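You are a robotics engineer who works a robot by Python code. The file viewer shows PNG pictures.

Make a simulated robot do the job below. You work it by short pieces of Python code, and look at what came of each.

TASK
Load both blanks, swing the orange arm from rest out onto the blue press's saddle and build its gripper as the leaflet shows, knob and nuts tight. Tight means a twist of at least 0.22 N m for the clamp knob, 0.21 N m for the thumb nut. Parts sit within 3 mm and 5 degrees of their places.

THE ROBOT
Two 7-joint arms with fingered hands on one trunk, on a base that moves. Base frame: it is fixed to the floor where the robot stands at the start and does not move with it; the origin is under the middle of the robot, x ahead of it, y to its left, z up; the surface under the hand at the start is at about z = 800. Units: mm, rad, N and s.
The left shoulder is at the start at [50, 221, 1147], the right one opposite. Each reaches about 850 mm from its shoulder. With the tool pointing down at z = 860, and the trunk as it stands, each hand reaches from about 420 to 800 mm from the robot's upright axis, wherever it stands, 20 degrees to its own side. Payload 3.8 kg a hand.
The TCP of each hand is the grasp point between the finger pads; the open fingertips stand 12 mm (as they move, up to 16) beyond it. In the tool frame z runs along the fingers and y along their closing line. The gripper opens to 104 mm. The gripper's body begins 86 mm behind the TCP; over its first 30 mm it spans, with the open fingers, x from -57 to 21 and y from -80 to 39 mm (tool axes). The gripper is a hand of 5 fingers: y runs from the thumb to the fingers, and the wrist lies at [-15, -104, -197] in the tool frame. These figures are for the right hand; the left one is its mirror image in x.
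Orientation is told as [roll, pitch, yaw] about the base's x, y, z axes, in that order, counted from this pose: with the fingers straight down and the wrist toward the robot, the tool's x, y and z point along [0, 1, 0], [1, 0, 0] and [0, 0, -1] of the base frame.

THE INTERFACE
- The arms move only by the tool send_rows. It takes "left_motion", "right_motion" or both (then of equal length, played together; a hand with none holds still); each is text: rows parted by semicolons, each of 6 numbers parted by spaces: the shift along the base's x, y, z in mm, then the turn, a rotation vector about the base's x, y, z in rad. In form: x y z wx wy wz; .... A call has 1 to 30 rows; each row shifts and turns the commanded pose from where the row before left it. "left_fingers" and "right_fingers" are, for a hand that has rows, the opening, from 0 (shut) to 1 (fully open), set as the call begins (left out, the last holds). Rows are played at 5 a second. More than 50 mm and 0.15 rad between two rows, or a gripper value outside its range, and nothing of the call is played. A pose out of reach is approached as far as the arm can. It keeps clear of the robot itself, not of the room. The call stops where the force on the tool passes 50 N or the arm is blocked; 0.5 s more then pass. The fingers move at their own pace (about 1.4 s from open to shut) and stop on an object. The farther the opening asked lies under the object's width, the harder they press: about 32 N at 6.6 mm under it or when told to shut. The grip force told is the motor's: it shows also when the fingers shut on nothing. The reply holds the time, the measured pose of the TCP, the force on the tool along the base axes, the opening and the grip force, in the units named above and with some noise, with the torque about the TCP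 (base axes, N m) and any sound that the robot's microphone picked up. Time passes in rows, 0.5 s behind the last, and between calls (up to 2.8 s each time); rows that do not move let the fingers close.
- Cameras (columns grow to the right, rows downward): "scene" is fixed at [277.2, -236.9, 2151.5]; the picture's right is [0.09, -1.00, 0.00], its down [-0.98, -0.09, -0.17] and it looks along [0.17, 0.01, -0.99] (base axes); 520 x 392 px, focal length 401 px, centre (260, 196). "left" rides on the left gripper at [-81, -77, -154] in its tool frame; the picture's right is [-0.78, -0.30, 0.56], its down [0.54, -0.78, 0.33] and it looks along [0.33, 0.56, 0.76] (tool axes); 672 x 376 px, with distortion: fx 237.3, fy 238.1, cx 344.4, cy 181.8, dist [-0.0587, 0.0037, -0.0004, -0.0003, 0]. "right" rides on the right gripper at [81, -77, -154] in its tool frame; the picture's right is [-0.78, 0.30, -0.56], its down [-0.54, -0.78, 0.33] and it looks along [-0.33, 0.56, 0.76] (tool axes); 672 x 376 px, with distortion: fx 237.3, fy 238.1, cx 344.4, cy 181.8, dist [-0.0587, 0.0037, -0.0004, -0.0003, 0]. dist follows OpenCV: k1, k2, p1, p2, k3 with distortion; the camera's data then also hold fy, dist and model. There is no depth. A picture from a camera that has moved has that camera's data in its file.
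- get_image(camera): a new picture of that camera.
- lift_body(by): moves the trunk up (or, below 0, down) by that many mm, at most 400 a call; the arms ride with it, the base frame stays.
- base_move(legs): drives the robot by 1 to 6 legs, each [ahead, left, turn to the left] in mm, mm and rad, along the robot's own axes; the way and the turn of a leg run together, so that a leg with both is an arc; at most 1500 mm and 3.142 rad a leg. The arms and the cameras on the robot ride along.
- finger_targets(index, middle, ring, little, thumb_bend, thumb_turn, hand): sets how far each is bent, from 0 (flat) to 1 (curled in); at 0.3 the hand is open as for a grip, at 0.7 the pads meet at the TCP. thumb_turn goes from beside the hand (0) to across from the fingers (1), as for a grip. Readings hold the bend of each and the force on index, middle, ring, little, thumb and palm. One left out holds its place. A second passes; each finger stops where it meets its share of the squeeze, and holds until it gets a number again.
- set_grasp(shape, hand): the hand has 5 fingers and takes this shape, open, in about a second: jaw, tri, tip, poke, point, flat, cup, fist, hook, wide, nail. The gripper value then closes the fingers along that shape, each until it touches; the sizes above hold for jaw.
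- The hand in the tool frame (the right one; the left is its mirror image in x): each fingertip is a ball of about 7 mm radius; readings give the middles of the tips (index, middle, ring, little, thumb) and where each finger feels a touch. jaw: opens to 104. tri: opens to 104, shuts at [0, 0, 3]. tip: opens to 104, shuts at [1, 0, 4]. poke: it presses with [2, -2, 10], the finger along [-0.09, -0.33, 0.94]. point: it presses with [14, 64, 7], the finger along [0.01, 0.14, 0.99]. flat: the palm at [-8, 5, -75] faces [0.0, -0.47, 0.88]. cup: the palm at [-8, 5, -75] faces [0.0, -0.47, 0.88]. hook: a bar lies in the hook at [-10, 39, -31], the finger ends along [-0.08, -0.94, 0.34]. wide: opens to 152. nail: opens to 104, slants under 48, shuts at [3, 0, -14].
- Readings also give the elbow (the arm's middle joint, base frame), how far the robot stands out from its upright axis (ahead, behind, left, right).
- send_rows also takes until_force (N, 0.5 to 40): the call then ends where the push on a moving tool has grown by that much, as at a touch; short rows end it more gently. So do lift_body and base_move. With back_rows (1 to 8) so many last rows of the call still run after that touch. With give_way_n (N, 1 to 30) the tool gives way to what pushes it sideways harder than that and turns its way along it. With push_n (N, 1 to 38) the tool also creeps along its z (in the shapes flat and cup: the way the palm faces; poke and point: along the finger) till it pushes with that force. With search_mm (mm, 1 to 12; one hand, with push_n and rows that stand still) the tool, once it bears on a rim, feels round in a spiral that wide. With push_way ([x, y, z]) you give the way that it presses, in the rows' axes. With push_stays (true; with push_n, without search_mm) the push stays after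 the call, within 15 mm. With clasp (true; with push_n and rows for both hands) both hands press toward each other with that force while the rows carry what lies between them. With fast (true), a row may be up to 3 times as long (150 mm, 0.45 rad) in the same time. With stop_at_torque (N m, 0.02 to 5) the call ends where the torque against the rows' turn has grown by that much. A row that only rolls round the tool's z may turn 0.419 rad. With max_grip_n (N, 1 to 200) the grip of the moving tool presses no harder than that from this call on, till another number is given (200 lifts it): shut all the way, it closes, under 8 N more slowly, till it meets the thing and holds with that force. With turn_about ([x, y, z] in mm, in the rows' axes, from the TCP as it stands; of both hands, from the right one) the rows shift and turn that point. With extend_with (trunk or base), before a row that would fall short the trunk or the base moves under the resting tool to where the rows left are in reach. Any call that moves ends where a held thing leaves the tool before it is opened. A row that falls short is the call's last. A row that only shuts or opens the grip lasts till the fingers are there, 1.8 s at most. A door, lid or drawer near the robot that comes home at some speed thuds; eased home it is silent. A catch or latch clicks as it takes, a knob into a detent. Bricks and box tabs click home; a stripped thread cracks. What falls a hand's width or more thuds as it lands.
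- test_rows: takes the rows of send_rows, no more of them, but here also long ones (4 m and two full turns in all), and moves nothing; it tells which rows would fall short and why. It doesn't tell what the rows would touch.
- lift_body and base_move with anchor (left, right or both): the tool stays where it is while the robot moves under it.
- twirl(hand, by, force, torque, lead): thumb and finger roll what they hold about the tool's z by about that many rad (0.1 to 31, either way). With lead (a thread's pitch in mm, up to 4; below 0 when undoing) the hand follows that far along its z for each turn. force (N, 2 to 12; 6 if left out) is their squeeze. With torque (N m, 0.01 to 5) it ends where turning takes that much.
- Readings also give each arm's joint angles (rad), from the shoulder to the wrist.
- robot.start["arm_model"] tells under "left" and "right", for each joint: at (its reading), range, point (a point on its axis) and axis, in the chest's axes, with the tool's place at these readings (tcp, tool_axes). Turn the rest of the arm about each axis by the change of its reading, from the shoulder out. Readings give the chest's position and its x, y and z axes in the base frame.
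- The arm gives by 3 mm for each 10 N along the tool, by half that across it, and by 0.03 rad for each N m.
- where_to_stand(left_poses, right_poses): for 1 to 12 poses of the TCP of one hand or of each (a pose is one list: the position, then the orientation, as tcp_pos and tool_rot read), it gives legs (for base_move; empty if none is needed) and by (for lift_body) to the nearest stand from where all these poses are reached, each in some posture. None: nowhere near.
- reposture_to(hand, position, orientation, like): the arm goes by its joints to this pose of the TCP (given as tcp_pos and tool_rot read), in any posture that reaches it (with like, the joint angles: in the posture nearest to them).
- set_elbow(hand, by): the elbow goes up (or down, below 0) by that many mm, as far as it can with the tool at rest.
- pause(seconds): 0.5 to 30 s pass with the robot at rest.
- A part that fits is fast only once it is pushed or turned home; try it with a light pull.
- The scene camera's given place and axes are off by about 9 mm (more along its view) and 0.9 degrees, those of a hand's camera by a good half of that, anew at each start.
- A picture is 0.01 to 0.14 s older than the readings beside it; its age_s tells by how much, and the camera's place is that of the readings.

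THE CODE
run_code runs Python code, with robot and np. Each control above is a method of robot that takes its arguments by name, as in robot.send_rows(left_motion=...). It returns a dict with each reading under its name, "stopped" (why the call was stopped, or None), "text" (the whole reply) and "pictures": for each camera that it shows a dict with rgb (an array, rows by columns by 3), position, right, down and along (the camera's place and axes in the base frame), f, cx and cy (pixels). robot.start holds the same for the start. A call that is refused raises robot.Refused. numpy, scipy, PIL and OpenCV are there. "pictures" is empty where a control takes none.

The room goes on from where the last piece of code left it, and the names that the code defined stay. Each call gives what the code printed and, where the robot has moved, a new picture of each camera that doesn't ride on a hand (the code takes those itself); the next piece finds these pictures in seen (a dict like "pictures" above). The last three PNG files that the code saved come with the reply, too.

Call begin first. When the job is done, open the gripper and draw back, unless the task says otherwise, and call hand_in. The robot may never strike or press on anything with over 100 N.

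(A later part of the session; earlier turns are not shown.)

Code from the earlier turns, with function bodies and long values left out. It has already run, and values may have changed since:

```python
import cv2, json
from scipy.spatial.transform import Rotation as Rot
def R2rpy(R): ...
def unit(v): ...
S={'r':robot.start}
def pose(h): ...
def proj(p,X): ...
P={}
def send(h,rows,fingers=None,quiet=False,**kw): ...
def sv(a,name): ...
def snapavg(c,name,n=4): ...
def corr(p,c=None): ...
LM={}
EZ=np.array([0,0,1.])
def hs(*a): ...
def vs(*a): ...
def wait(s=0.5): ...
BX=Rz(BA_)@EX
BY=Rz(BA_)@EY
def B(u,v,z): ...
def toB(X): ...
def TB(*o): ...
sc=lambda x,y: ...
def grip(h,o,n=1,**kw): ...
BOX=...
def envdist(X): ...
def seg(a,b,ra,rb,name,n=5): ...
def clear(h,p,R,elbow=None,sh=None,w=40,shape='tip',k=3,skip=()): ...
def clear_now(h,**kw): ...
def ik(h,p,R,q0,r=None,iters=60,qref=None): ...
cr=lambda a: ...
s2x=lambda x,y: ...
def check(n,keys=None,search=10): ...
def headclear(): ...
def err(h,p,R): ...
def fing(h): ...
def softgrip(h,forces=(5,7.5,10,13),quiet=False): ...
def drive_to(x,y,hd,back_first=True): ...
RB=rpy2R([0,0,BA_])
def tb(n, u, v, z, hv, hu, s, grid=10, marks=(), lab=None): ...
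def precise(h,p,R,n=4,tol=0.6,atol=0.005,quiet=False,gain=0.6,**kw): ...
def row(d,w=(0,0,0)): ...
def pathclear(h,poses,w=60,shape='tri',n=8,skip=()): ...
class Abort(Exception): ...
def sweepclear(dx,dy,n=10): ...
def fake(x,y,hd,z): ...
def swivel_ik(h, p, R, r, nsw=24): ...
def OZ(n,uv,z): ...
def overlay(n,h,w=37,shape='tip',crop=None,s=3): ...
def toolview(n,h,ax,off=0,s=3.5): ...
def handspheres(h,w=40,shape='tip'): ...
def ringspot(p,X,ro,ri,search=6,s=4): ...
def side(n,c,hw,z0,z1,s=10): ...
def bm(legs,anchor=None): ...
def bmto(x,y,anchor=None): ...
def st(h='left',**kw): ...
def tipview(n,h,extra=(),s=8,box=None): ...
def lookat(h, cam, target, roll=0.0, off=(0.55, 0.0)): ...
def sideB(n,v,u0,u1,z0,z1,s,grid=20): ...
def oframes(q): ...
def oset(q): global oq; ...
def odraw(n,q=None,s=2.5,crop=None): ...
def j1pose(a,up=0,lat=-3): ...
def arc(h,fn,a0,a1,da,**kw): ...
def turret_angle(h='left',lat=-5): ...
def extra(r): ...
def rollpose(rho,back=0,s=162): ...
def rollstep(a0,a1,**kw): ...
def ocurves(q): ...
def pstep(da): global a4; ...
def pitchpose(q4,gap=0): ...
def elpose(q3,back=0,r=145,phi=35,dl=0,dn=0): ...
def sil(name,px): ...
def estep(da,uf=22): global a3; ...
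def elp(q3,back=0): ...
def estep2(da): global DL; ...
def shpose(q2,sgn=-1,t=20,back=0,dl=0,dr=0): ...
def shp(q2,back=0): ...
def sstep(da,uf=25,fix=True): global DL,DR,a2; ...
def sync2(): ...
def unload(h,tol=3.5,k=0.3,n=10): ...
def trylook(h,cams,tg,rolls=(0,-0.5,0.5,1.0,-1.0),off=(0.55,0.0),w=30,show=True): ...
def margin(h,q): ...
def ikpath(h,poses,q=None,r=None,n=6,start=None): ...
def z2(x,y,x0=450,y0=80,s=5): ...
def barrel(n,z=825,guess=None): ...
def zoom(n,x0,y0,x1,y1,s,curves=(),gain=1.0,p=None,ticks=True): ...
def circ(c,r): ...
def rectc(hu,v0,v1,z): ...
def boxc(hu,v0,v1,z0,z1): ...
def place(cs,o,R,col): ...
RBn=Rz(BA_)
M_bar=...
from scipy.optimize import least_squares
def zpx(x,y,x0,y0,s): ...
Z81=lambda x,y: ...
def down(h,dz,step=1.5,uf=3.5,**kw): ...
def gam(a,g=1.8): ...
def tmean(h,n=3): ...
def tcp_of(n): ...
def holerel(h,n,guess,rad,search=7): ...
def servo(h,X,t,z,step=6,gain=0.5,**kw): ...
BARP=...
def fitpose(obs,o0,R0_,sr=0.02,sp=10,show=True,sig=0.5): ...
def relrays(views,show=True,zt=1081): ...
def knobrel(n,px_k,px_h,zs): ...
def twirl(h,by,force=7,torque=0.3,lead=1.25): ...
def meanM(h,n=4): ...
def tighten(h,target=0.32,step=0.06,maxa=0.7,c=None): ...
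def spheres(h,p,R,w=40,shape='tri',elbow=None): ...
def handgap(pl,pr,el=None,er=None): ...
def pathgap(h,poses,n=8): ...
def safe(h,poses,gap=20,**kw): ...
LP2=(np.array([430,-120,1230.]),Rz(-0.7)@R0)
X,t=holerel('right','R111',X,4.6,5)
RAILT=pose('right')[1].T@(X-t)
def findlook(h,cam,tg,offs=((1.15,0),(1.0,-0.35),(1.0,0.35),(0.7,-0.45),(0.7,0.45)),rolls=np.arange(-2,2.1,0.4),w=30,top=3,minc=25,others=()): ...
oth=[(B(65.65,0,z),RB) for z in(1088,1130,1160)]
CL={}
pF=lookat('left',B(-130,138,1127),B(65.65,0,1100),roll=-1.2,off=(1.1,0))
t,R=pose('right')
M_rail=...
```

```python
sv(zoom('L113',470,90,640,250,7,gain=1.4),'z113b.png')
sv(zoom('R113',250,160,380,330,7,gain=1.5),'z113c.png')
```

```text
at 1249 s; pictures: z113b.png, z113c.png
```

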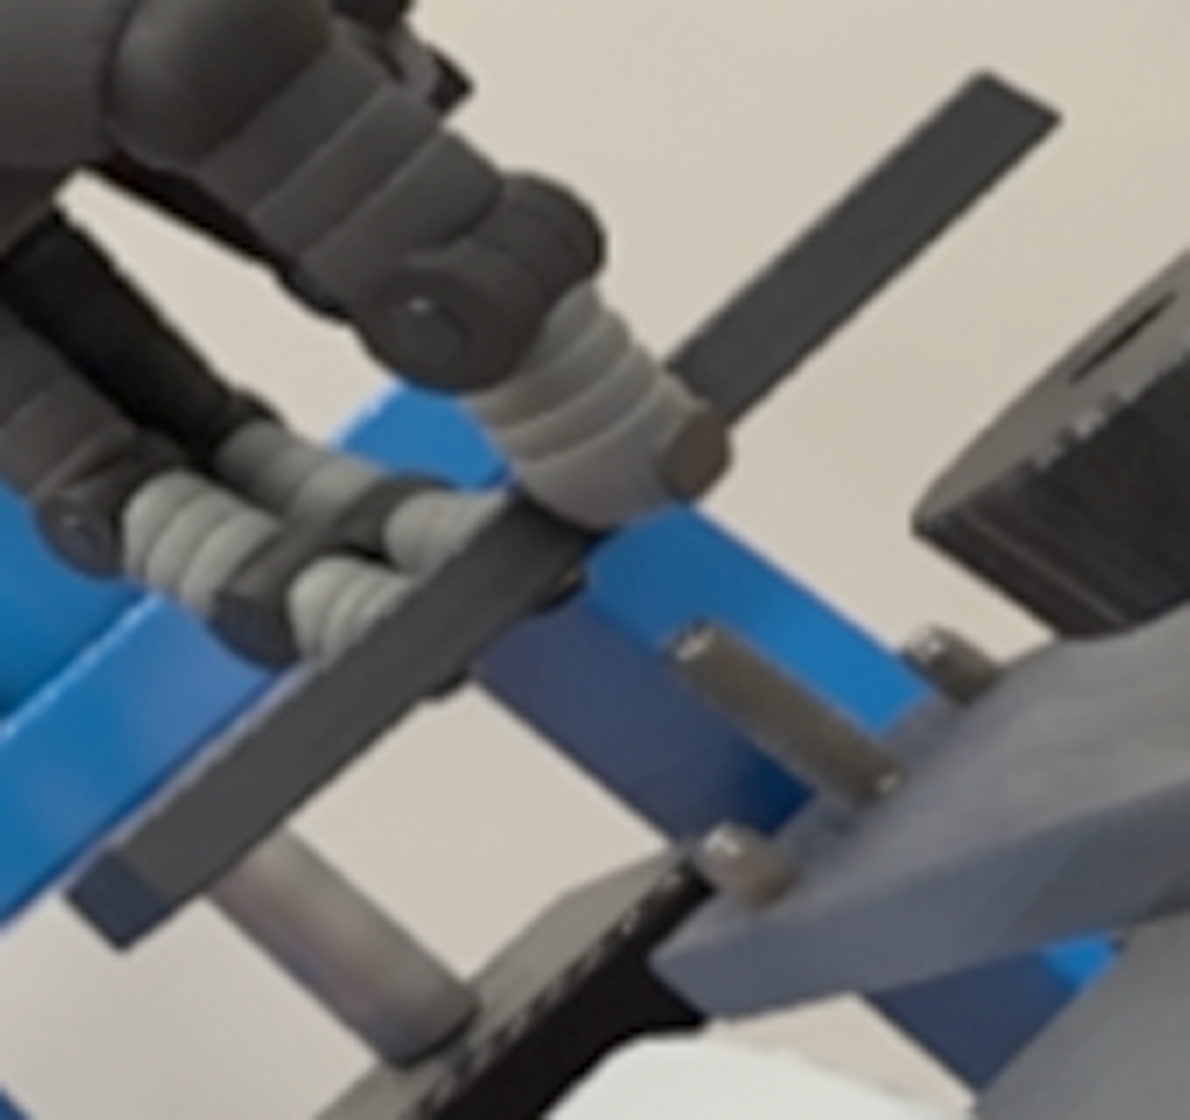

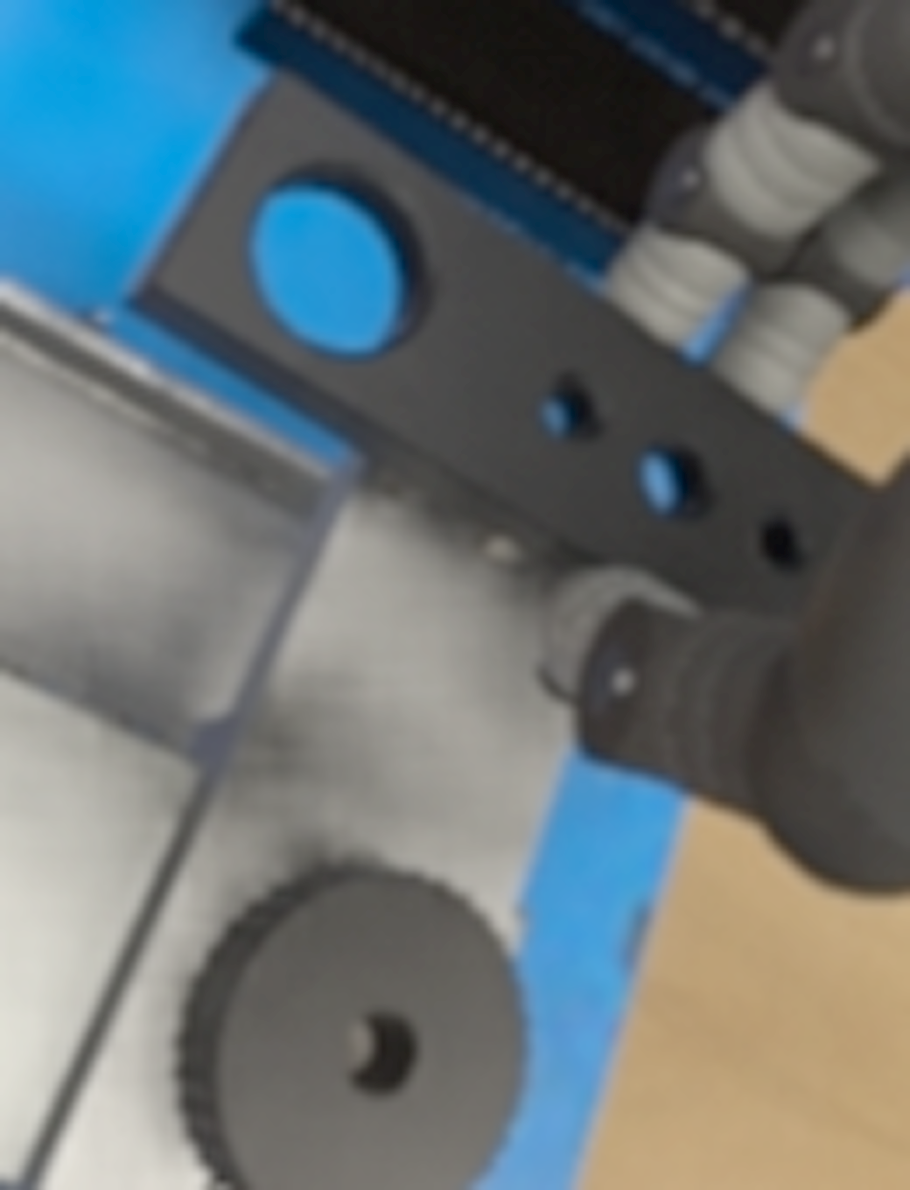

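```python
BARP.update(kn=(0,0,24),sFb=(65.65,0,0),dFpb=(65.65,16,0),cFpb=(85,22,-10))
OF=B(0,0,1080.5)
def jointfit(views,x0,sp=5,sr=0.03,show=True,sig=0.5):
    # views: (name,zoomspec,fixture obs,part obs); obs: (point or (pointA,pointB) for a line, px)
    pics=[corr(v[0]) for v in views]
    def pr(p,X,e):
        q=dict(p); q['position']=p['position']+e[:3]; Rr=Rot.from_rotvec(e[3:]).as_matrix()
        for k in('right','down','along'): q[k]=Rr@p[k]
        return proj(q,X)
    def res(x):
        out=[]; Rp_=Rot.from_rotvec(x[3:6]).as_matrix()
        for i,(n,zs,fo,po) in enumerate(views):
            e=x[6+6*i:12+6*i]
            for obs,tf in((fo,lambda l:OF+RBn@l),(po,lambda l:OF+RBn@(np.array(x0)+x[:3]+Rp_@l))):
                for l,px in obs:
                    l=np.array(BARP[l] if isinstance(l,str) else l,float); px=zpx(*px,*zs)
                    if l.ndim==1: out+=list((pr(pics[i],tf(l),e)-px)/sig)
                    else:
                        Q=pr(pics[i],np.array([tf(l[0]+(l[1]-l[0])*k) for k in np.linspace(0,1,12)]),e); j=min(np.linalg.norm(Q-px,axis=1).argmin(),10)
                        d=unit(Q[j+1]-Q[j]); out.append((d[0]*(px-Q[j])[1]-d[1]*(px-Q[j])[0])/sig)
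        m=len(out)
        for i in range(len(views)): out+=list(x[6+6*i:9+6*i]/2.0)+list(x[9+6*i:12+6*i]/0.005)
        res.m=m
        return np.r_[out,x[:3]/np.array(sp),x[3:6]/sr]
    s=least_squares(res,np.zeros(6+6*len(views))); x=s.x; C=np.sqrt(np.diag(np.linalg.inv(s.jac.T@s.jac)))
    if show: print('part at',np.array(x0)+x[:3],'offset',x[:3],'+-',C[:3],'rot mrad',x[3:6]*1000,'+-',C[3:6]*1000,'\n cam shifts',[x[6+6*i:9+6*i] for i in range(len(views))],'res',np.round(res(x)[:res.m]*sig,1))
    return x[:6]
x=jointfit([('L113',(470,90,7),[('sF',(686,643)),('sFb',(875,785)),('dFp',(714,847)),('dFpb',(768,885)),('dFm',(925,645)),('cFp',(648,965)),('cFpb',(710,1020)),('kn',(1125,338))],
   [((-14.5,-64,0),(985,68)),((-14.5,-64,-8),(1062,119)),((-14.5,64,0),(113,848)),((-14.5,64,-8),(172,908)),((14.5,64,0),(66,893)),((14.5,64,-8),(122,950))]),
  ('R113',(250,160,7),[('kn',(384,1052)),(((-10,22,0),(80,22,0)),(352,490)),(((-10,22,0),(80,22,0)),(45,1180)),(((-10,-22,0),(80,-22,0)),(572,745)),(((-10,-22,0),(80,-22,0)),(520,900))],
   [((14.5,64,0),(280,72)),((-14.5,64,0),(148,288)),((0,47.5,0),(341,259)),((0,16,0),(570,405)),((0,0,0),(676,478)),((0,-16,0),(780,541))])],(65.65,0,45))
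```

```text
part at [65.76 -0.14 44.63] offset [ 0.11 -0.14 -0.37] +- [0.42 0.28 0.23] rot mrad [  8.59   8.19 -38.68] +- [ 4.6  11.09  5.45] 
 cam shifts [array([ 0.32, -1.71,  1.06]), array([ 0.43, -0.78,  0.17])] res [-0.5 -0.9  0.9  0.9 -0.3 -1.   0.9  1.  -0.6 -0.2 -1.3 -0.7  1.   1.1 -0.2 -0.1  0.2  0.7 -0.5 -0.4  0.3  0.   0.5 -0.4  0.   0.4 -0.5 -0.5  0.6
 -0.   0.4  0.1 -0.1 -0.1 -0.3  0.1  0.  -0.6  0.4 -0.1  0.   0.5 -0.   0.  -0.5  0.4]
at 1249 s; pictures: none, as the robot has not moved
```

```python
send('right',[np.r_[0,0,-11/4,0,0,0.035/4]]*4,quiet=True); wait(0.6); print(toB(pose('right')[0]))
snapavg('left','L114'); snapavg('right','R114')
def fixdraw(x):  # overlay helper
    return None
sv(hs(zoom('L114',470,100,650,260,5,gain=1.4),zoom('R114',250,160,380,330,4.5,gain=1.5)),'z114.png')
```

```text
[  66.84    1.42 1115.9 ]
at 1251 s; pictures: scene, z114.png
```

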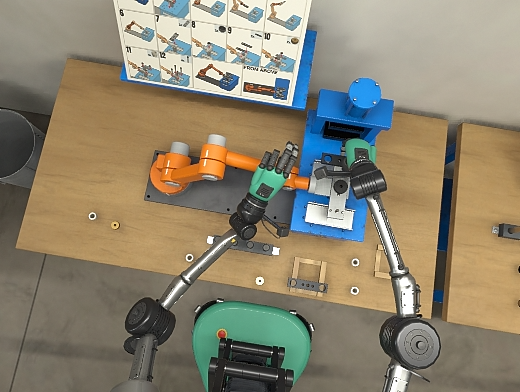

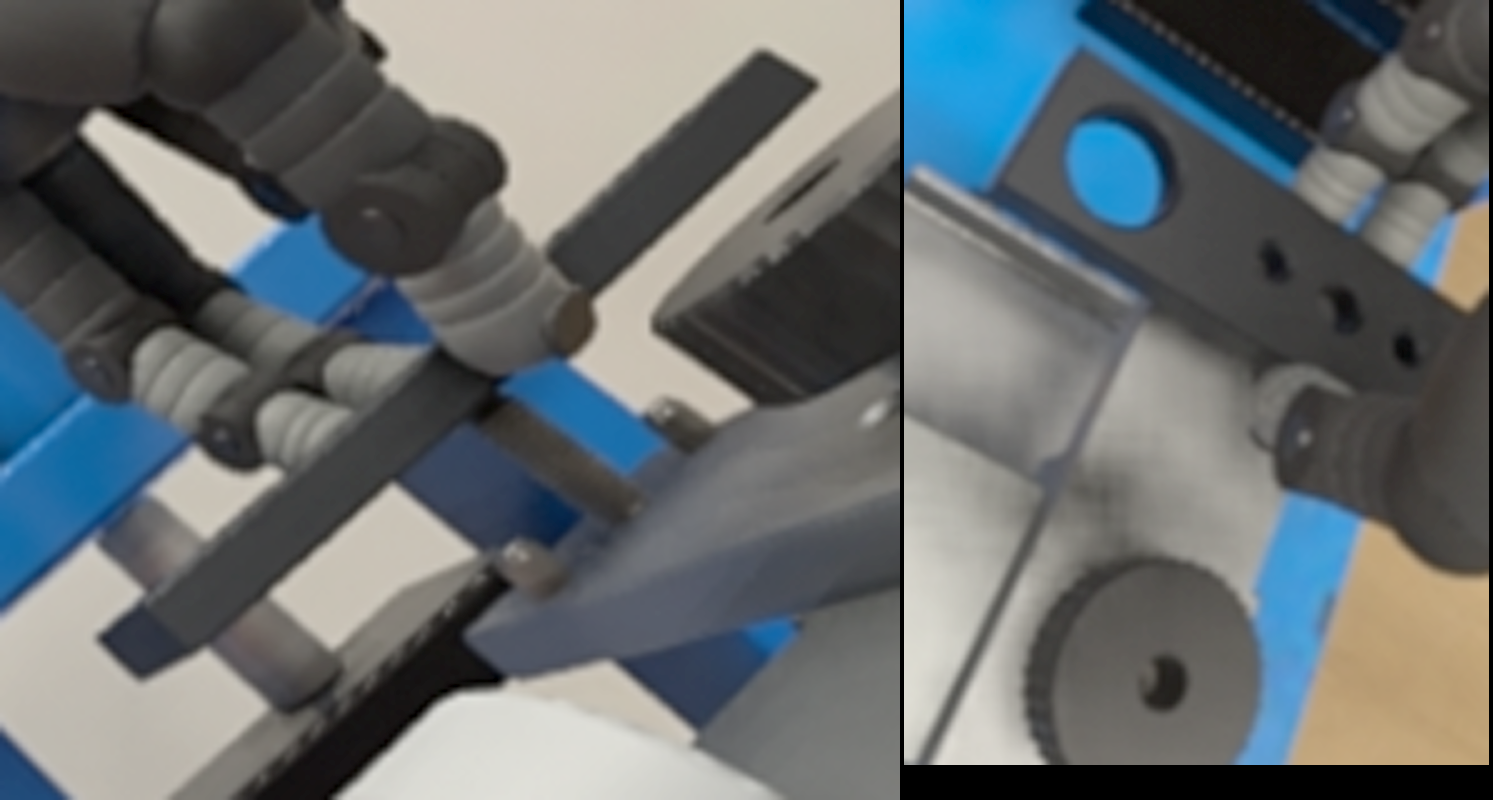

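```python
FL=[('sF',(686,643)),('sFb',(875,785)),('dFp',(714,847)),('dFpb',(768,885)),('dFm',(925,645)),('cFp',(648,965)),('cFpb',(710,1020)),('kn',(1125,338))]
def rez(obs,za,zb): return [(l,tuple((zpx(*px,*za)-np.array(zb[:2])+0.5)*zb[2]-0.5)) for l,px in obs]
o=904
x=jointfit([('L114',(470,100,5),rez(FL,(470,90,7),(470,100,5)),
   [((-14.5,-64,0),(762,49)),((-14.5,-64,-8),(819,84)),((-14.5,64,0),(150,608)),((-14.5,64,-8),(193,650)),((14.5,64,0),(98,638)),((14.5,64,-8),(139,680))]),
  ('R114',(250,160,4.5),[('kn',(1163-o,684)),(((-10,22,0),(80,22,0)),(1146-o,318)),(((-10,22,0),(80,22,0)),(938-o,755)),(((-10,-22,0),(80,-22,0)),(1287-o,490))],
   [((14.5,64,0),(1083-o,47)),((-14.5,64,0),(999-o,186)),((0,47.5,0),(1124-o,167)),((0,16,0),(1272-o,261)),((0,0,0),(1340-o,308)),((0,-16,0),(1407-o,348))])],(65.65,0,34))
```

```text
part at [66.84 -0.62 33.79] offset [ 1.19 -0.62 -0.21] +- [0.41 0.26 0.22] rot mrad [ 5.31  2.73 -5.98] +- [ 4.64 10.76  5.43] 
 cam shifts [array([ 0.55, -1.84,  1.03]), array([-0.54, -0.87,  0.36])] res [-0.5 -0.9  0.9  0.9 -0.3 -0.9  0.9  1.  -0.6 -0.2 -1.3 -0.6  1.   1.2 -0.2 -0.2  0.3  0.5 -0.7 -0.2 -0.2 -0.1  0.4  0.1  0.3  0.2 -0.1 -0.7  1.
  0.1  0.8  0.4 -0.6 -0.1  0.1  0.1 -0.5  0.3  0.  -0.2  0.4 -0.1 -0.1 -0.6  0.4]
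at 1251 s; pictures: none, as the robot has not moved
```

```python
send('right',[np.r_[-BX*0.7+BY*0.35-EZ*0.5,0,0,0]],quiet=True); wait(0.5)
s=down('right',11,step=1.2,uf=3)
snapavg('left','L115'); snapavg('right','R115')
sv(hs(zoom('L115',470,100,660,260,4.7,gain=1.4),zoom('R115',250,160,380,330,4.5,gain=1.5)),'z115.png')
```

```text
bench [  64.29    0.46 1103.8 ] F [ 0.05  0.13 -0.54] M [-0.02 -0.03 -0.01] w 24.3  {}
at 1255 s; pictures: scene, z115.png
```

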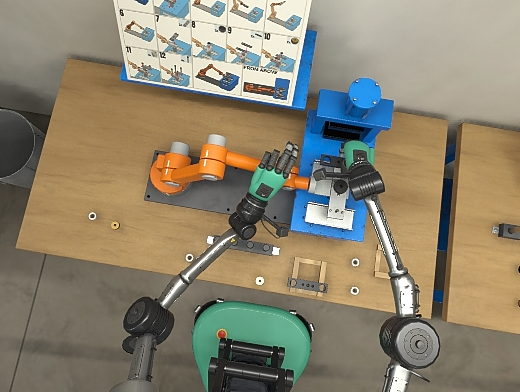

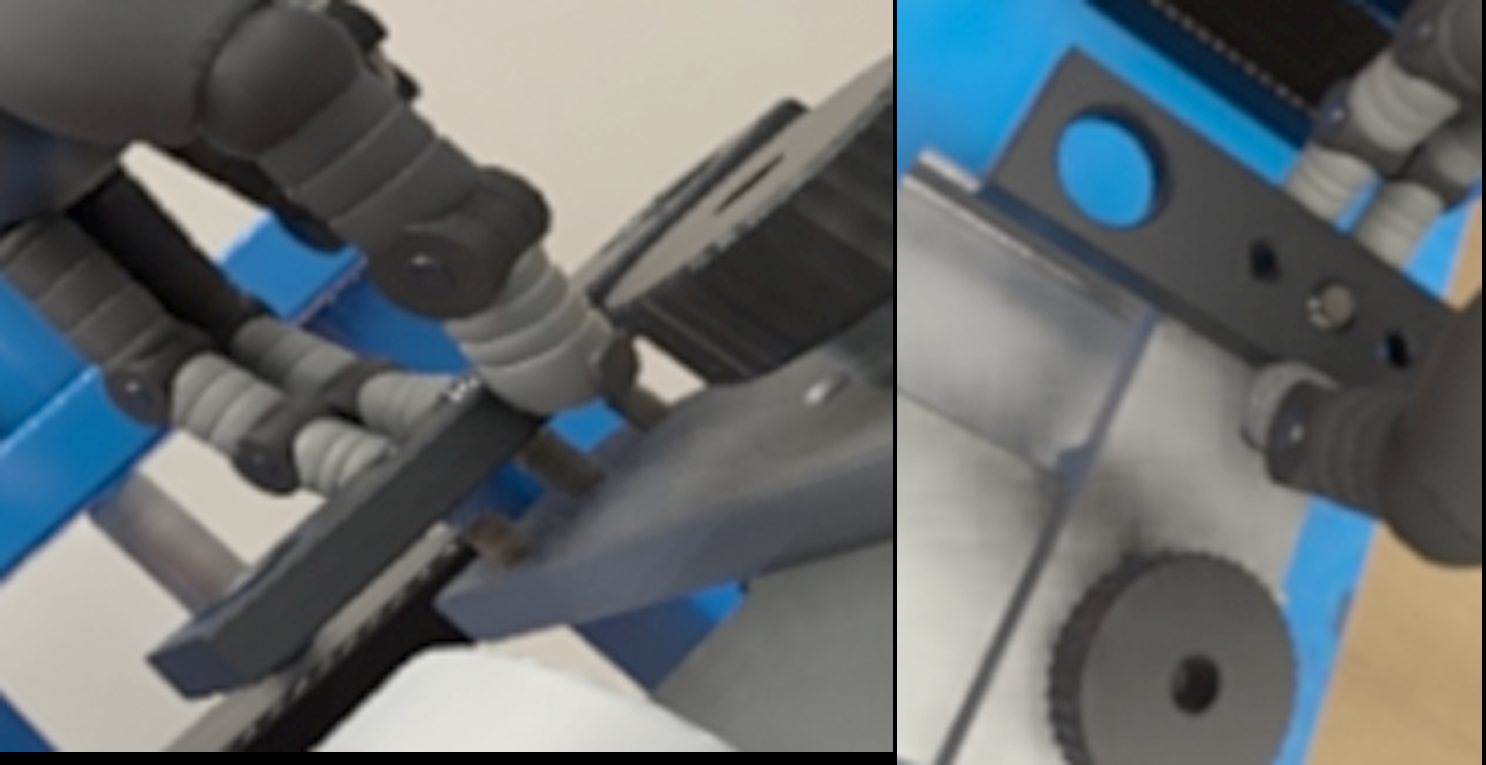

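```python
s=down('right',13,step=1.0,uf=3.5)
snapavg('left','L116'); snapavg('right','R116'); fing('right')
sv(hs(zoom('L116',480,110,672,270,4.7,gain=1.4),zoom('R116',250,160,380,330,4.5,gain=1.5)),'z116.png')
```

```text
t=1258.2 right pos [571.9, -450.8, 1092.2] rot [0.005, 0.0, -0.03] F [-0.4, -0.3, -0.3] M [0.0, -0.02, 0.0] w 26.1 g 10.8 stop: stopped in row 13 (right hand): the force on the tool changed by as much as was asked; the commanded pose now lies on the row's line, as far along as the tool got right_touch=[[9.7, 15.0, 3.9], [-10.0, 14.6, 4.7], None, None, [0.6, -16.5, 3.4]] right joints allow a turn about the tool's z of=[0.698, -0.524] stopped in row 13 (right hand)=the force on the tool changed by as much as was asked; the commanded pose now lies on the row's line, as far along as the tool got
bench [  64.81    1.8  1092.4 ] F [ 0.75  0.09 -0.13] M [-0.02 -0.02  0.  ] w 26.3 STOP {}
right w 26.3 g 10.9 ff [4.6, 6.5, 0.1, 0.0, 9.7, 0.1] tips [[8.8, 19.8, 4.2], [-8.9, 18.8, 3.8], [-0.5, -21.2, 1.9]] F [0.75, 0.05, -0.13] M [-0.02, -0.02, 0.0] right_touch=[[9.4, 14.6, 4.0], [-8.6, 14.4, 4.1], None, None, [0.8, -14.5, 2.7]]
at 1259 s; pictures: scene, z116.png
```

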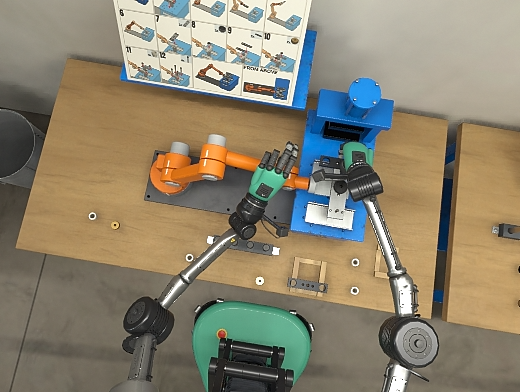

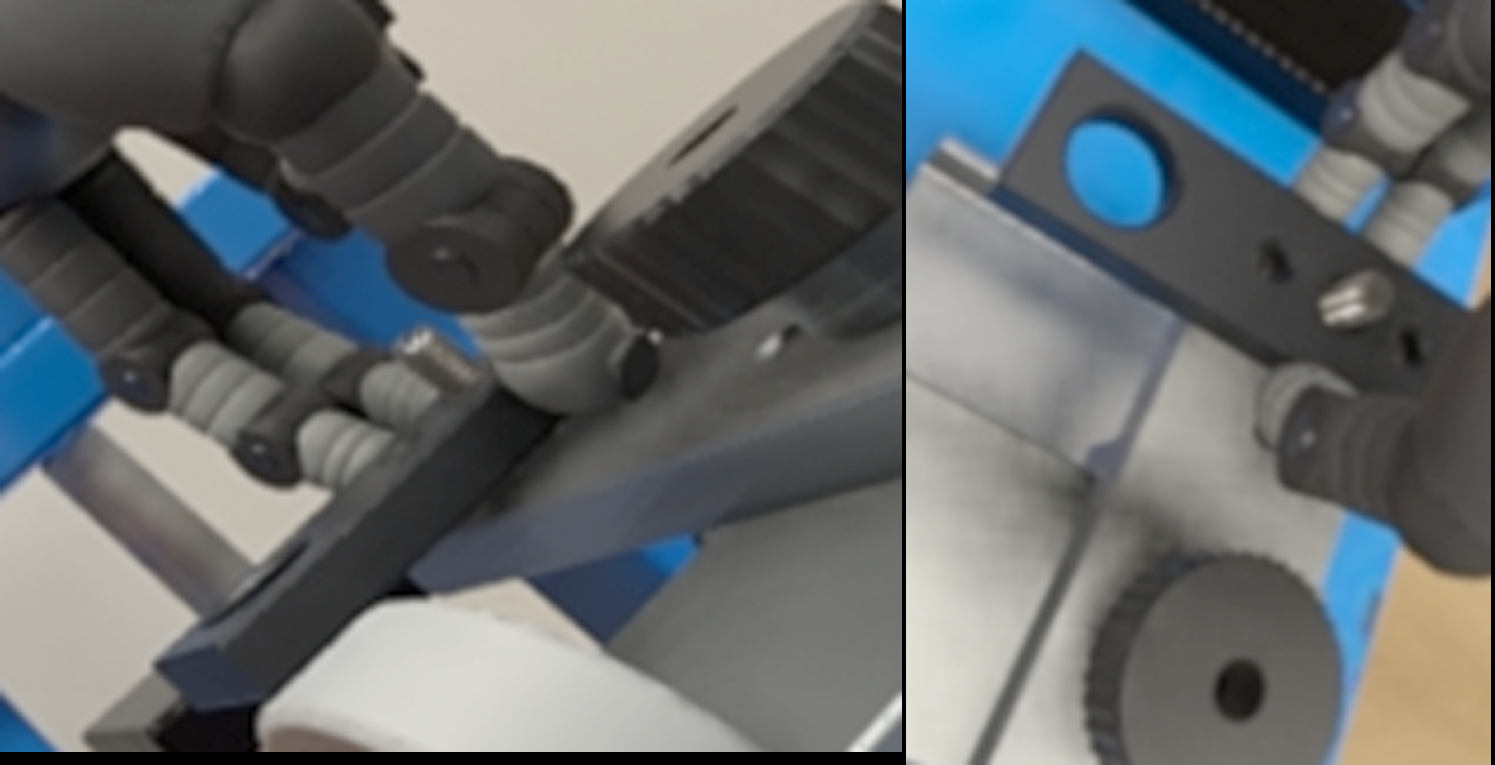

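```python
grip('right',0.36,n=4); print(extra(S['r']))
send('right',[np.r_[0,0,7,0,0,0]]*7,quiet=True); wait(0.5)
snapavg('left','L117'); snapavg('right','R117')
sv(hs(zoom('L117',480,110,672,270,4.7,place(M_rail,B(65.65-0.55,1.8,1080.5+8-1.0),RBn,(0,255,0)),gain=1.4),zoom('R117',230,170,380,340,4,gain=1.5)),'z117.png')
```

```text
{}
at 1264 s; pictures: scene, z117.png
```

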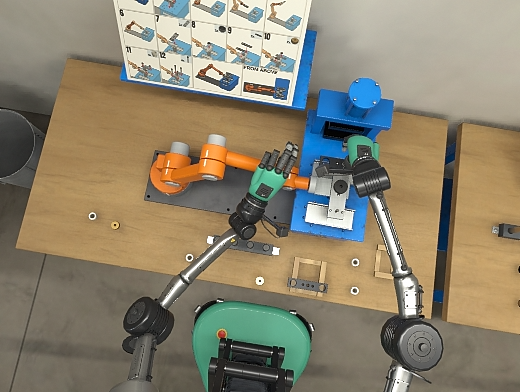

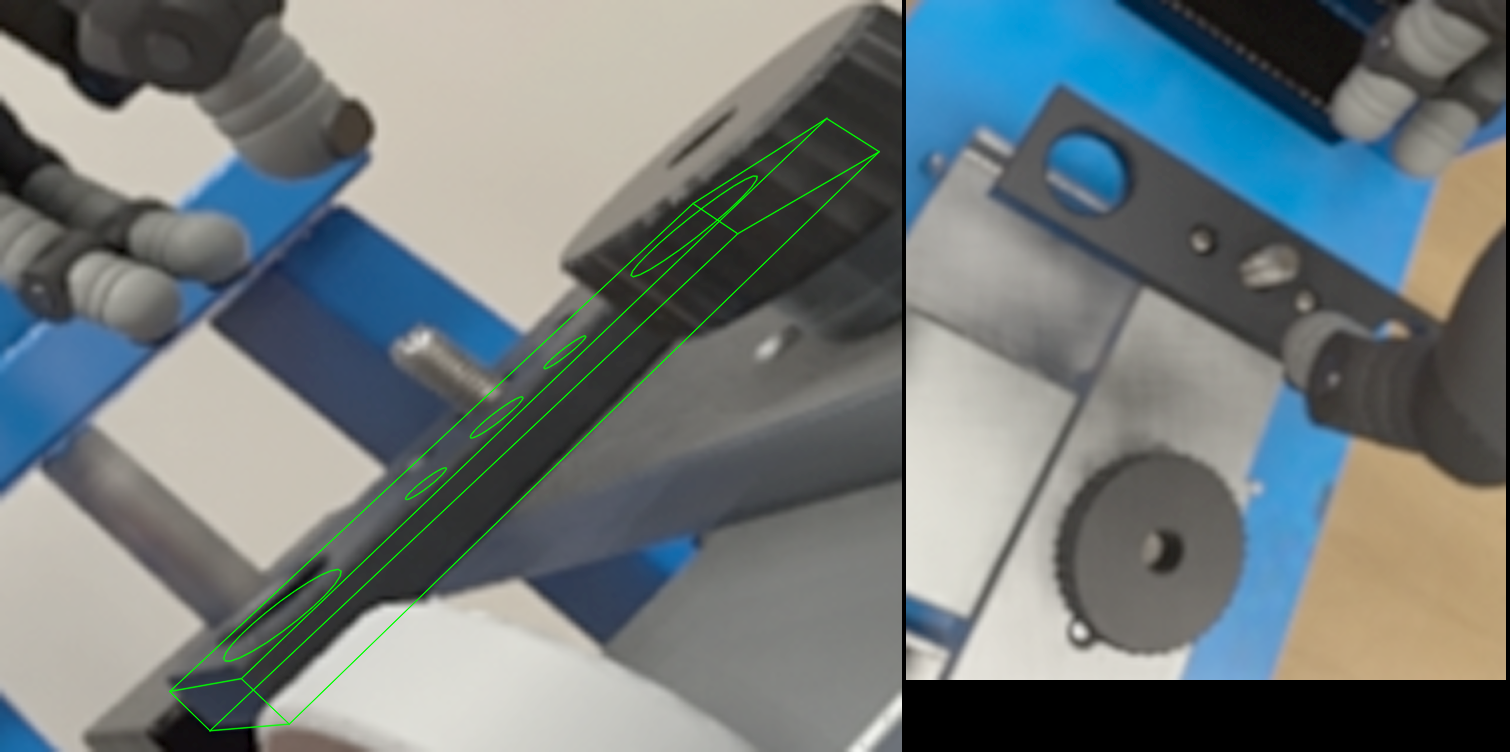

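```python
BOX['railF']=([51,-64,1080],[80.5,64,1089])
p,R=pose('left'); safe('left',[(p+np.array([-40,40,40]),R),LP2],w=30)
safe('right',[(B(60,0,1165),RB),(B(-120,0,1165),RB),(B(-205,0,1080),RB),(B(-250,10,950),RB),(np.r_[LM['railA'][:2]+[-0.8,-0.5],870],RB)],w=40)
grip('right',0.38,n=2)
X,t=holerel('right','R118',np.r_[LM['railA'][:2],825.5],4.6,5)
servo('right',X,t,846,gain=0.7,step=8)
X,t=holerel('right','R119',X,4.6,5)
servo('right',X,t,836,gain=0.5,step=4,until_force=3)
X,t=holerel('right','R120',X,4.6,5); fing('right')
sv(hs(tb('R120',-278,14,825.5,75,40,6,marks=[tuple(toB(t)[:2])]),tipview('R120','right',s=4,box=60)),'rail120.png')
```

```text
hand gap (68, 'finger', 'cam')
left [ 525.7 -253.  1227. ] elbow [75.1, 35.0, 1097.7] [(74, 'o_fore', 'thumb'), (85, 'o_el', 'wrist')]
left [ 430.3 -119.3 1230.2] elbow [113.6, 162.4, 1343.2] [(64, 'o_el', 'finger'), (72, 'o_up', 'finger')]
hand gap (183, 'finger', 'cam')
right [ 565.3 -453.8 1166.5] elbow [151.4, -572.3, 1333.0] [(54, 'cyl', 'finger'), (64, 'knob', 'thumb')]
right [ 387.9 -441.7 1164. ] elbow [66.8, -699.8, 1334.1] [(64, 'stA', 'finger'), (84, 'xbar', 'finger')]
right [ 300.3 -437.7 1080.5] elbow [27.5, -726.0, 1301.3] [(77, 'xbar', 'finger'), (88, 'stA', 'finger')]
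right [ 258.9 -422.   948.8] elbow [26.7, -721.1, 1251.6] [(77, 'bed', 'finger'), (85, 'body', 'finger')]
right [ 230.2 -418.4  870. ] elbow [28.6, -705.6, 1212.8] [(85, 'table', 'finger'), (112, 'body', 'finger')]
R118 score 0.98 hole [ 230.11 -417.39  825.5 ] minus TCP [ -0.09   1.11 -44.7 ]
R119 score 0.96 hole [ 230.05 -416.58  825.5 ] minus TCP [  0.05   2.32 -21.8 ]
R120 score 0.97 hole [ 229.2  -416.89  825.5 ] minus TCP [-0.6  -1.19 -9.  ]
right w 38.4 g 0.0 ff [0.0, 0.0, 0.1, 0.0, 0.0, 0.0] tips [[8.8, 26.8, 3.1], [-9.4, 26.5, 4.0], [-0.2, -28.1, 2.8]] F [0.02, -0.04, -0.13] M [0.0, -0.03, 0.01]
at 1281 s; pictures: scene, rail120.png
```

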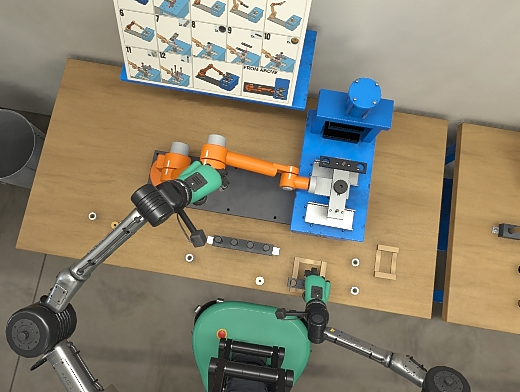

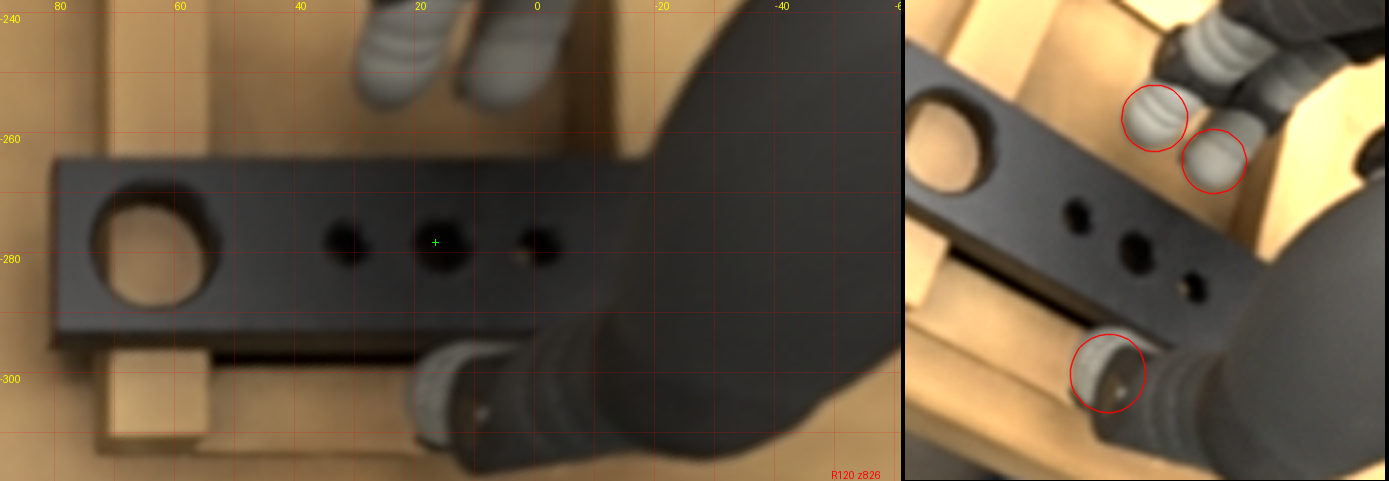

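```python
servo('right',X,t,825.6,gain=0.25,step=4,until_force=3)
X,t=holerel('right','R121',X,4.6,5)
grip('right',0.33,n=2); softgrip('right',(4,6,9,11))
X,t=holerel('right','R122',X,4.6,5); RAILT=pose('right')[1].T@(X-t); print('hole in tool',RAILT)
send('right',[np.r_[0,0,4,0,0,0]]*5,quiet=True); wait(1.0); fing('right')
snapavg('right','R123')
sv(hs(zoom('R122',240,160,410,300,4,gain=1.4),zoom('R123',240,160,410,300,4,gain=1.4)),'z123.png')
```

```text
R121 score 0.95 hole [ 228.75 -417.55  825.5 ] minus TCP [-1.25 -0.05  0.  ]
right w 25.7 g 11.0 ff [4.8, 5.4, 0.1, 0.0, 10.1, 0.0] tips [[7.9, 19.3, 3.8], [-7.6, 19.0, 3.9], [-0.3, -21.1, 3.4]] F [0.02, 0.1, 0.48] M [0.0, 0.02, -0.01] right_touch=[[8.5, 14.6, 4.2], [-7.5, 13.9, 4.0], None, None, [0.5, -16.2, 2.4]]
R122 score 0.93 hole [ 228.15 -417.6   825.5 ] minus TCP [-1.85 -0.1   0.2 ]
hole in tool [-0.22 -1.84 -0.19]
right w 25.7 g 10.9 ff [4.6, 5.4, 0.1, 0.0, 10.1, 0.1] tips [[7.9, 19.3, 3.8], [-7.6, 19.0, 3.9], [-0.3, -21.1, 3.4]] F [-0.15, -0.14, -1.1] M [0.0, 0.04, 0.04] right_touch=[[7.8, 14.8, 4.4], [-7.8, 13.2, 3.6], None, None, [0.5, -16.1, 3.2]]
at 1289 s; pictures: scene, z123.png
```

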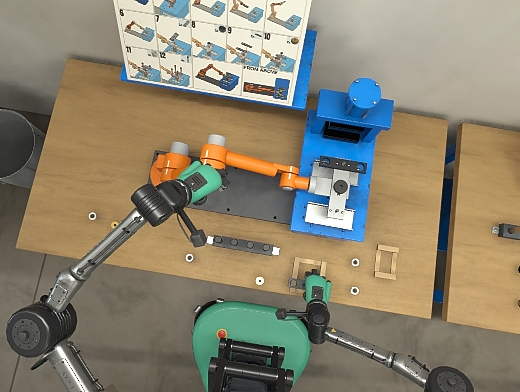

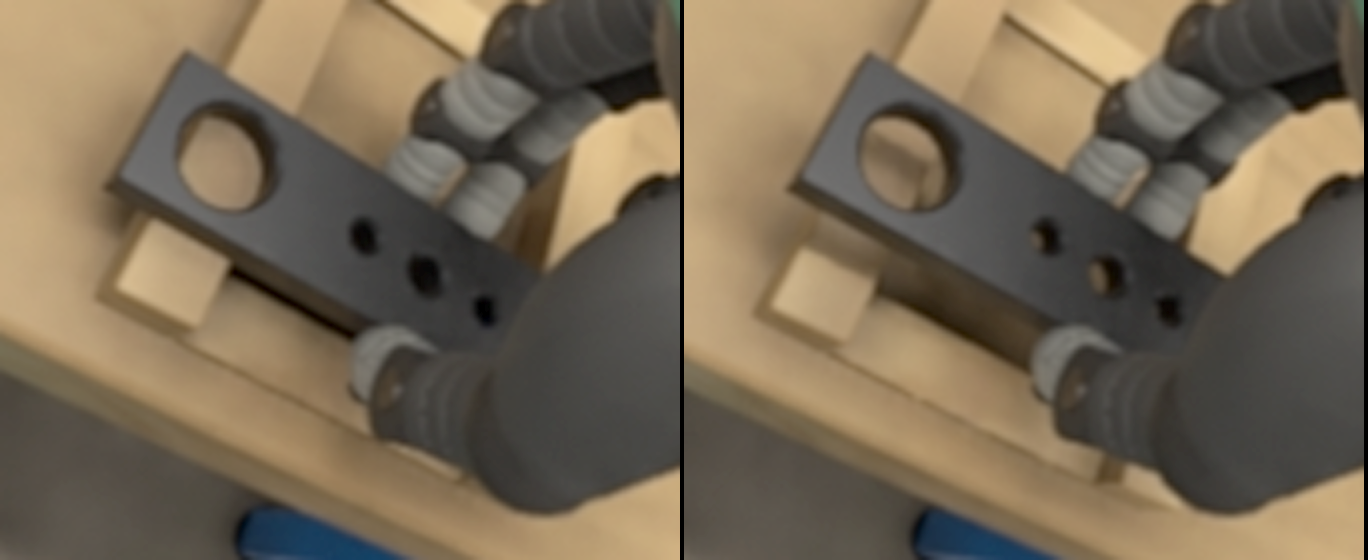

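```python
t,R=pose('right')
safe('right',[(B(-250,10,950),RB),(B(-205,0,1080),RB),(B(-150,0,1160),RB),(B(-65,0,1155),RB)],w=30,step=22)
oth=[(B(-65.65,0,z),RB) for z in(1088,1130,1155)]
CL={}
for cam in ((-200,140,1125),(-220,90,1120),(-170,170,1125),(-230,120,1110)):
    print(cam); CL[cam]=findlook('left',B(*cam),B(-65.65,0,1100),others=oth)
```

```text
hand gap (189, 'cam', 'cam')
right [ 257.3 -424.9  948.7] elbow [29.1, -718.5, 1248.1] [(82, 'bed', 'finger'), (89, 'body', 'finger')]
right [ 303.  -435.7 1080. ] elbow [30.3, -727.1, 1299.9] [(78, 'xbar', 'finger'), (88, 'stA', 'finger')]
right [ 355.3 -438.1 1159.9] elbow [55.7, -712.2, 1330.2] [(76, 'stA', 'finger'), (87, 'xbar', 'finger')]
right [ 442.1 -447.4 1155.4] elbow [93.3, -675.8, 1322.0] [(51, 'knob', 'finger'), (61, 'o_stud', 'finger')]
(-200, 140, 1125)
   ((0.7, 0.45), -0.8, (63, 'o_wr', 'thumb'), (49, 'finger', 'palm'), 0.57) [ -27.94   78.26 1177.82] [-0.38 -1.43 -0.51] [(63, 'o_el', 'finger')]
   ((0.7, -0.45), -2.0, (49, 'o_wr', 'thumb'), (46, 'palm', 'cam'), 0.88) [ -14.34  127.91 1164.85] [ 0.96 -0.79 -1.31] [(49, 'o_wr', 'thumb')]
   ((1.0, -0.35), -1.6, (42, 'o_wr', 'thumb'), (65, 'finger', 'cam'), 0.83) [ -12.98  146.48 1159.48] [ 0.69 -1.06 -1.06] [(42, 'o_wr', 'thumb')]
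(-220, 90, 1120)
   ((1.0, -0.35), -1.2, (47, 'o_wr', 'thumb'), (53, 'finger', 'cam'), 0.82) [ -41.6   152.85 1140.76] [ 0.46 -1.09 -0.56] [(47, 'o_wr', 'thumb')]
   ((1.15, 0), -0.8, (41, 'o_wr', 'thumb'), (63, 'finger', 'cam'), 0.82) [ -40.5   148.54 1143.62] [-0.21 -1.27 -0.  ] [(41, 'o_wr', 'thumb')]
   ((0.7, -0.45), -1.6, (49, 'o_wr', 'thumb'), (39, 'palm', 'cam'), 0.8) [ -37.29  135.43 1147.53] [ 0.82 -0.85 -0.92] [(49, 'o_wr', 'thumb')]
(-170, 170, 1125)
   ((1.0, -0.35), -2.0, (55, 'o_wr', 'thumb'), (68, 'finger', 'cam'), 0.7) [   6.63  128.79 1182.52] [ 1.   -1.01 -1.56] [(55, 'o_wr', 'thumb')]
   ((1.0, -0.35), 2.0, (57, 'bed', 'palm'), (108, 'cam', 'cam'), 0.69) [-208.49   21.81 1012.02] [-1.5   1.04 -0.05] [(46, 'o_el', 'knuckle')]
   ((0.7, -0.45), 2.0, (63, 'bed', 'palm'), (102, 'finger', 'thumb'), 0.87) [-209.63    2.67 1043.53] [-1.87  0.97 -0.39] [(51, 'o_el', 'knuckle')]
(-230, 120, 1110)
   ((1.15, 0), -1.2, (67, 'o_wr', 'thumb'), (46, 'finger', 'cam'), 0.86) [ -53.67  148.61 1175.53] [ 0.81 -1.36 -1.11] [(63, 'o_el', 'finger')]
   ((1.0, -0.35), -1.2, (46, 'o_wr', 'thumb'), (80, 'finger', 'cam'), 0.81) [ -46.26  167.95 1122.04] [ 0.19 -1.13 -0.42] [(46, 'o_wr', 'thumb')]
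   ((0.7, -0.45), -1.6, (45, 'o_wr', 'thumb'), (58, 'finger', 'cam'), 0.77) [ -43.41  151.34 1130.22] [ 0.66 -0.94 -0.89] [(45, 'o_wr', 'thumb')]
at 1295 s; pictures: scene
```

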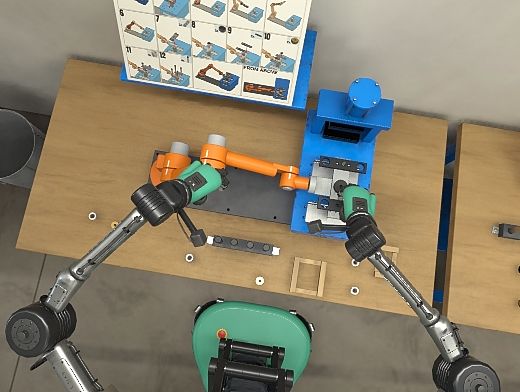

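```python
pN=lookat('left',B(-215,135,1122),B(-65.65,0,1100),roll=-1.25,off=(0.9,-0.1))
print([handgap(pN,o) for o in oth])
safe('left',[pN],w=30)
precise('right',B(-64.5,0.5,1118),RB,step=10,until_force=4)
snapavg('left','L124'); snapavg('right','R124'); t,R=pose('right')
sv(cv2.resize(P['L124']['rgb'],None,fx=2,fy=2,interpolation=cv2.INTER_CUBIC),'L124.png')
sv(zoom('L124',440,50,650,250,5.5,gain=1.4),'z124.png')
sv(zoom('R124',250,120,420,300,6,gain=1.5),'z124r.png')
```

```text
[(58, 'finger', 'cam'), (83, 'finger', 'cam'), (92, 'finger', 'finger')]
hand gap (95, 'finger', 'finger')
left [ 487.4 -316.3 1158.9] elbow [36.1, -11.6, 1062.2] [(42, 'o_wr', 'thumb'), (56, 'o_link', 'thumb')]
right at [ 442.  -444.5 1118.3] bench [ -64.84    0.41 1118.3 ] err [ 0.35  0.07 -0.3 ] [ 0.06  1.   -2.1 ] F [0.14, 0.26, -0.75]
at 1304 s; pictures: scene, L124.png, z124.png, z124r.png
```

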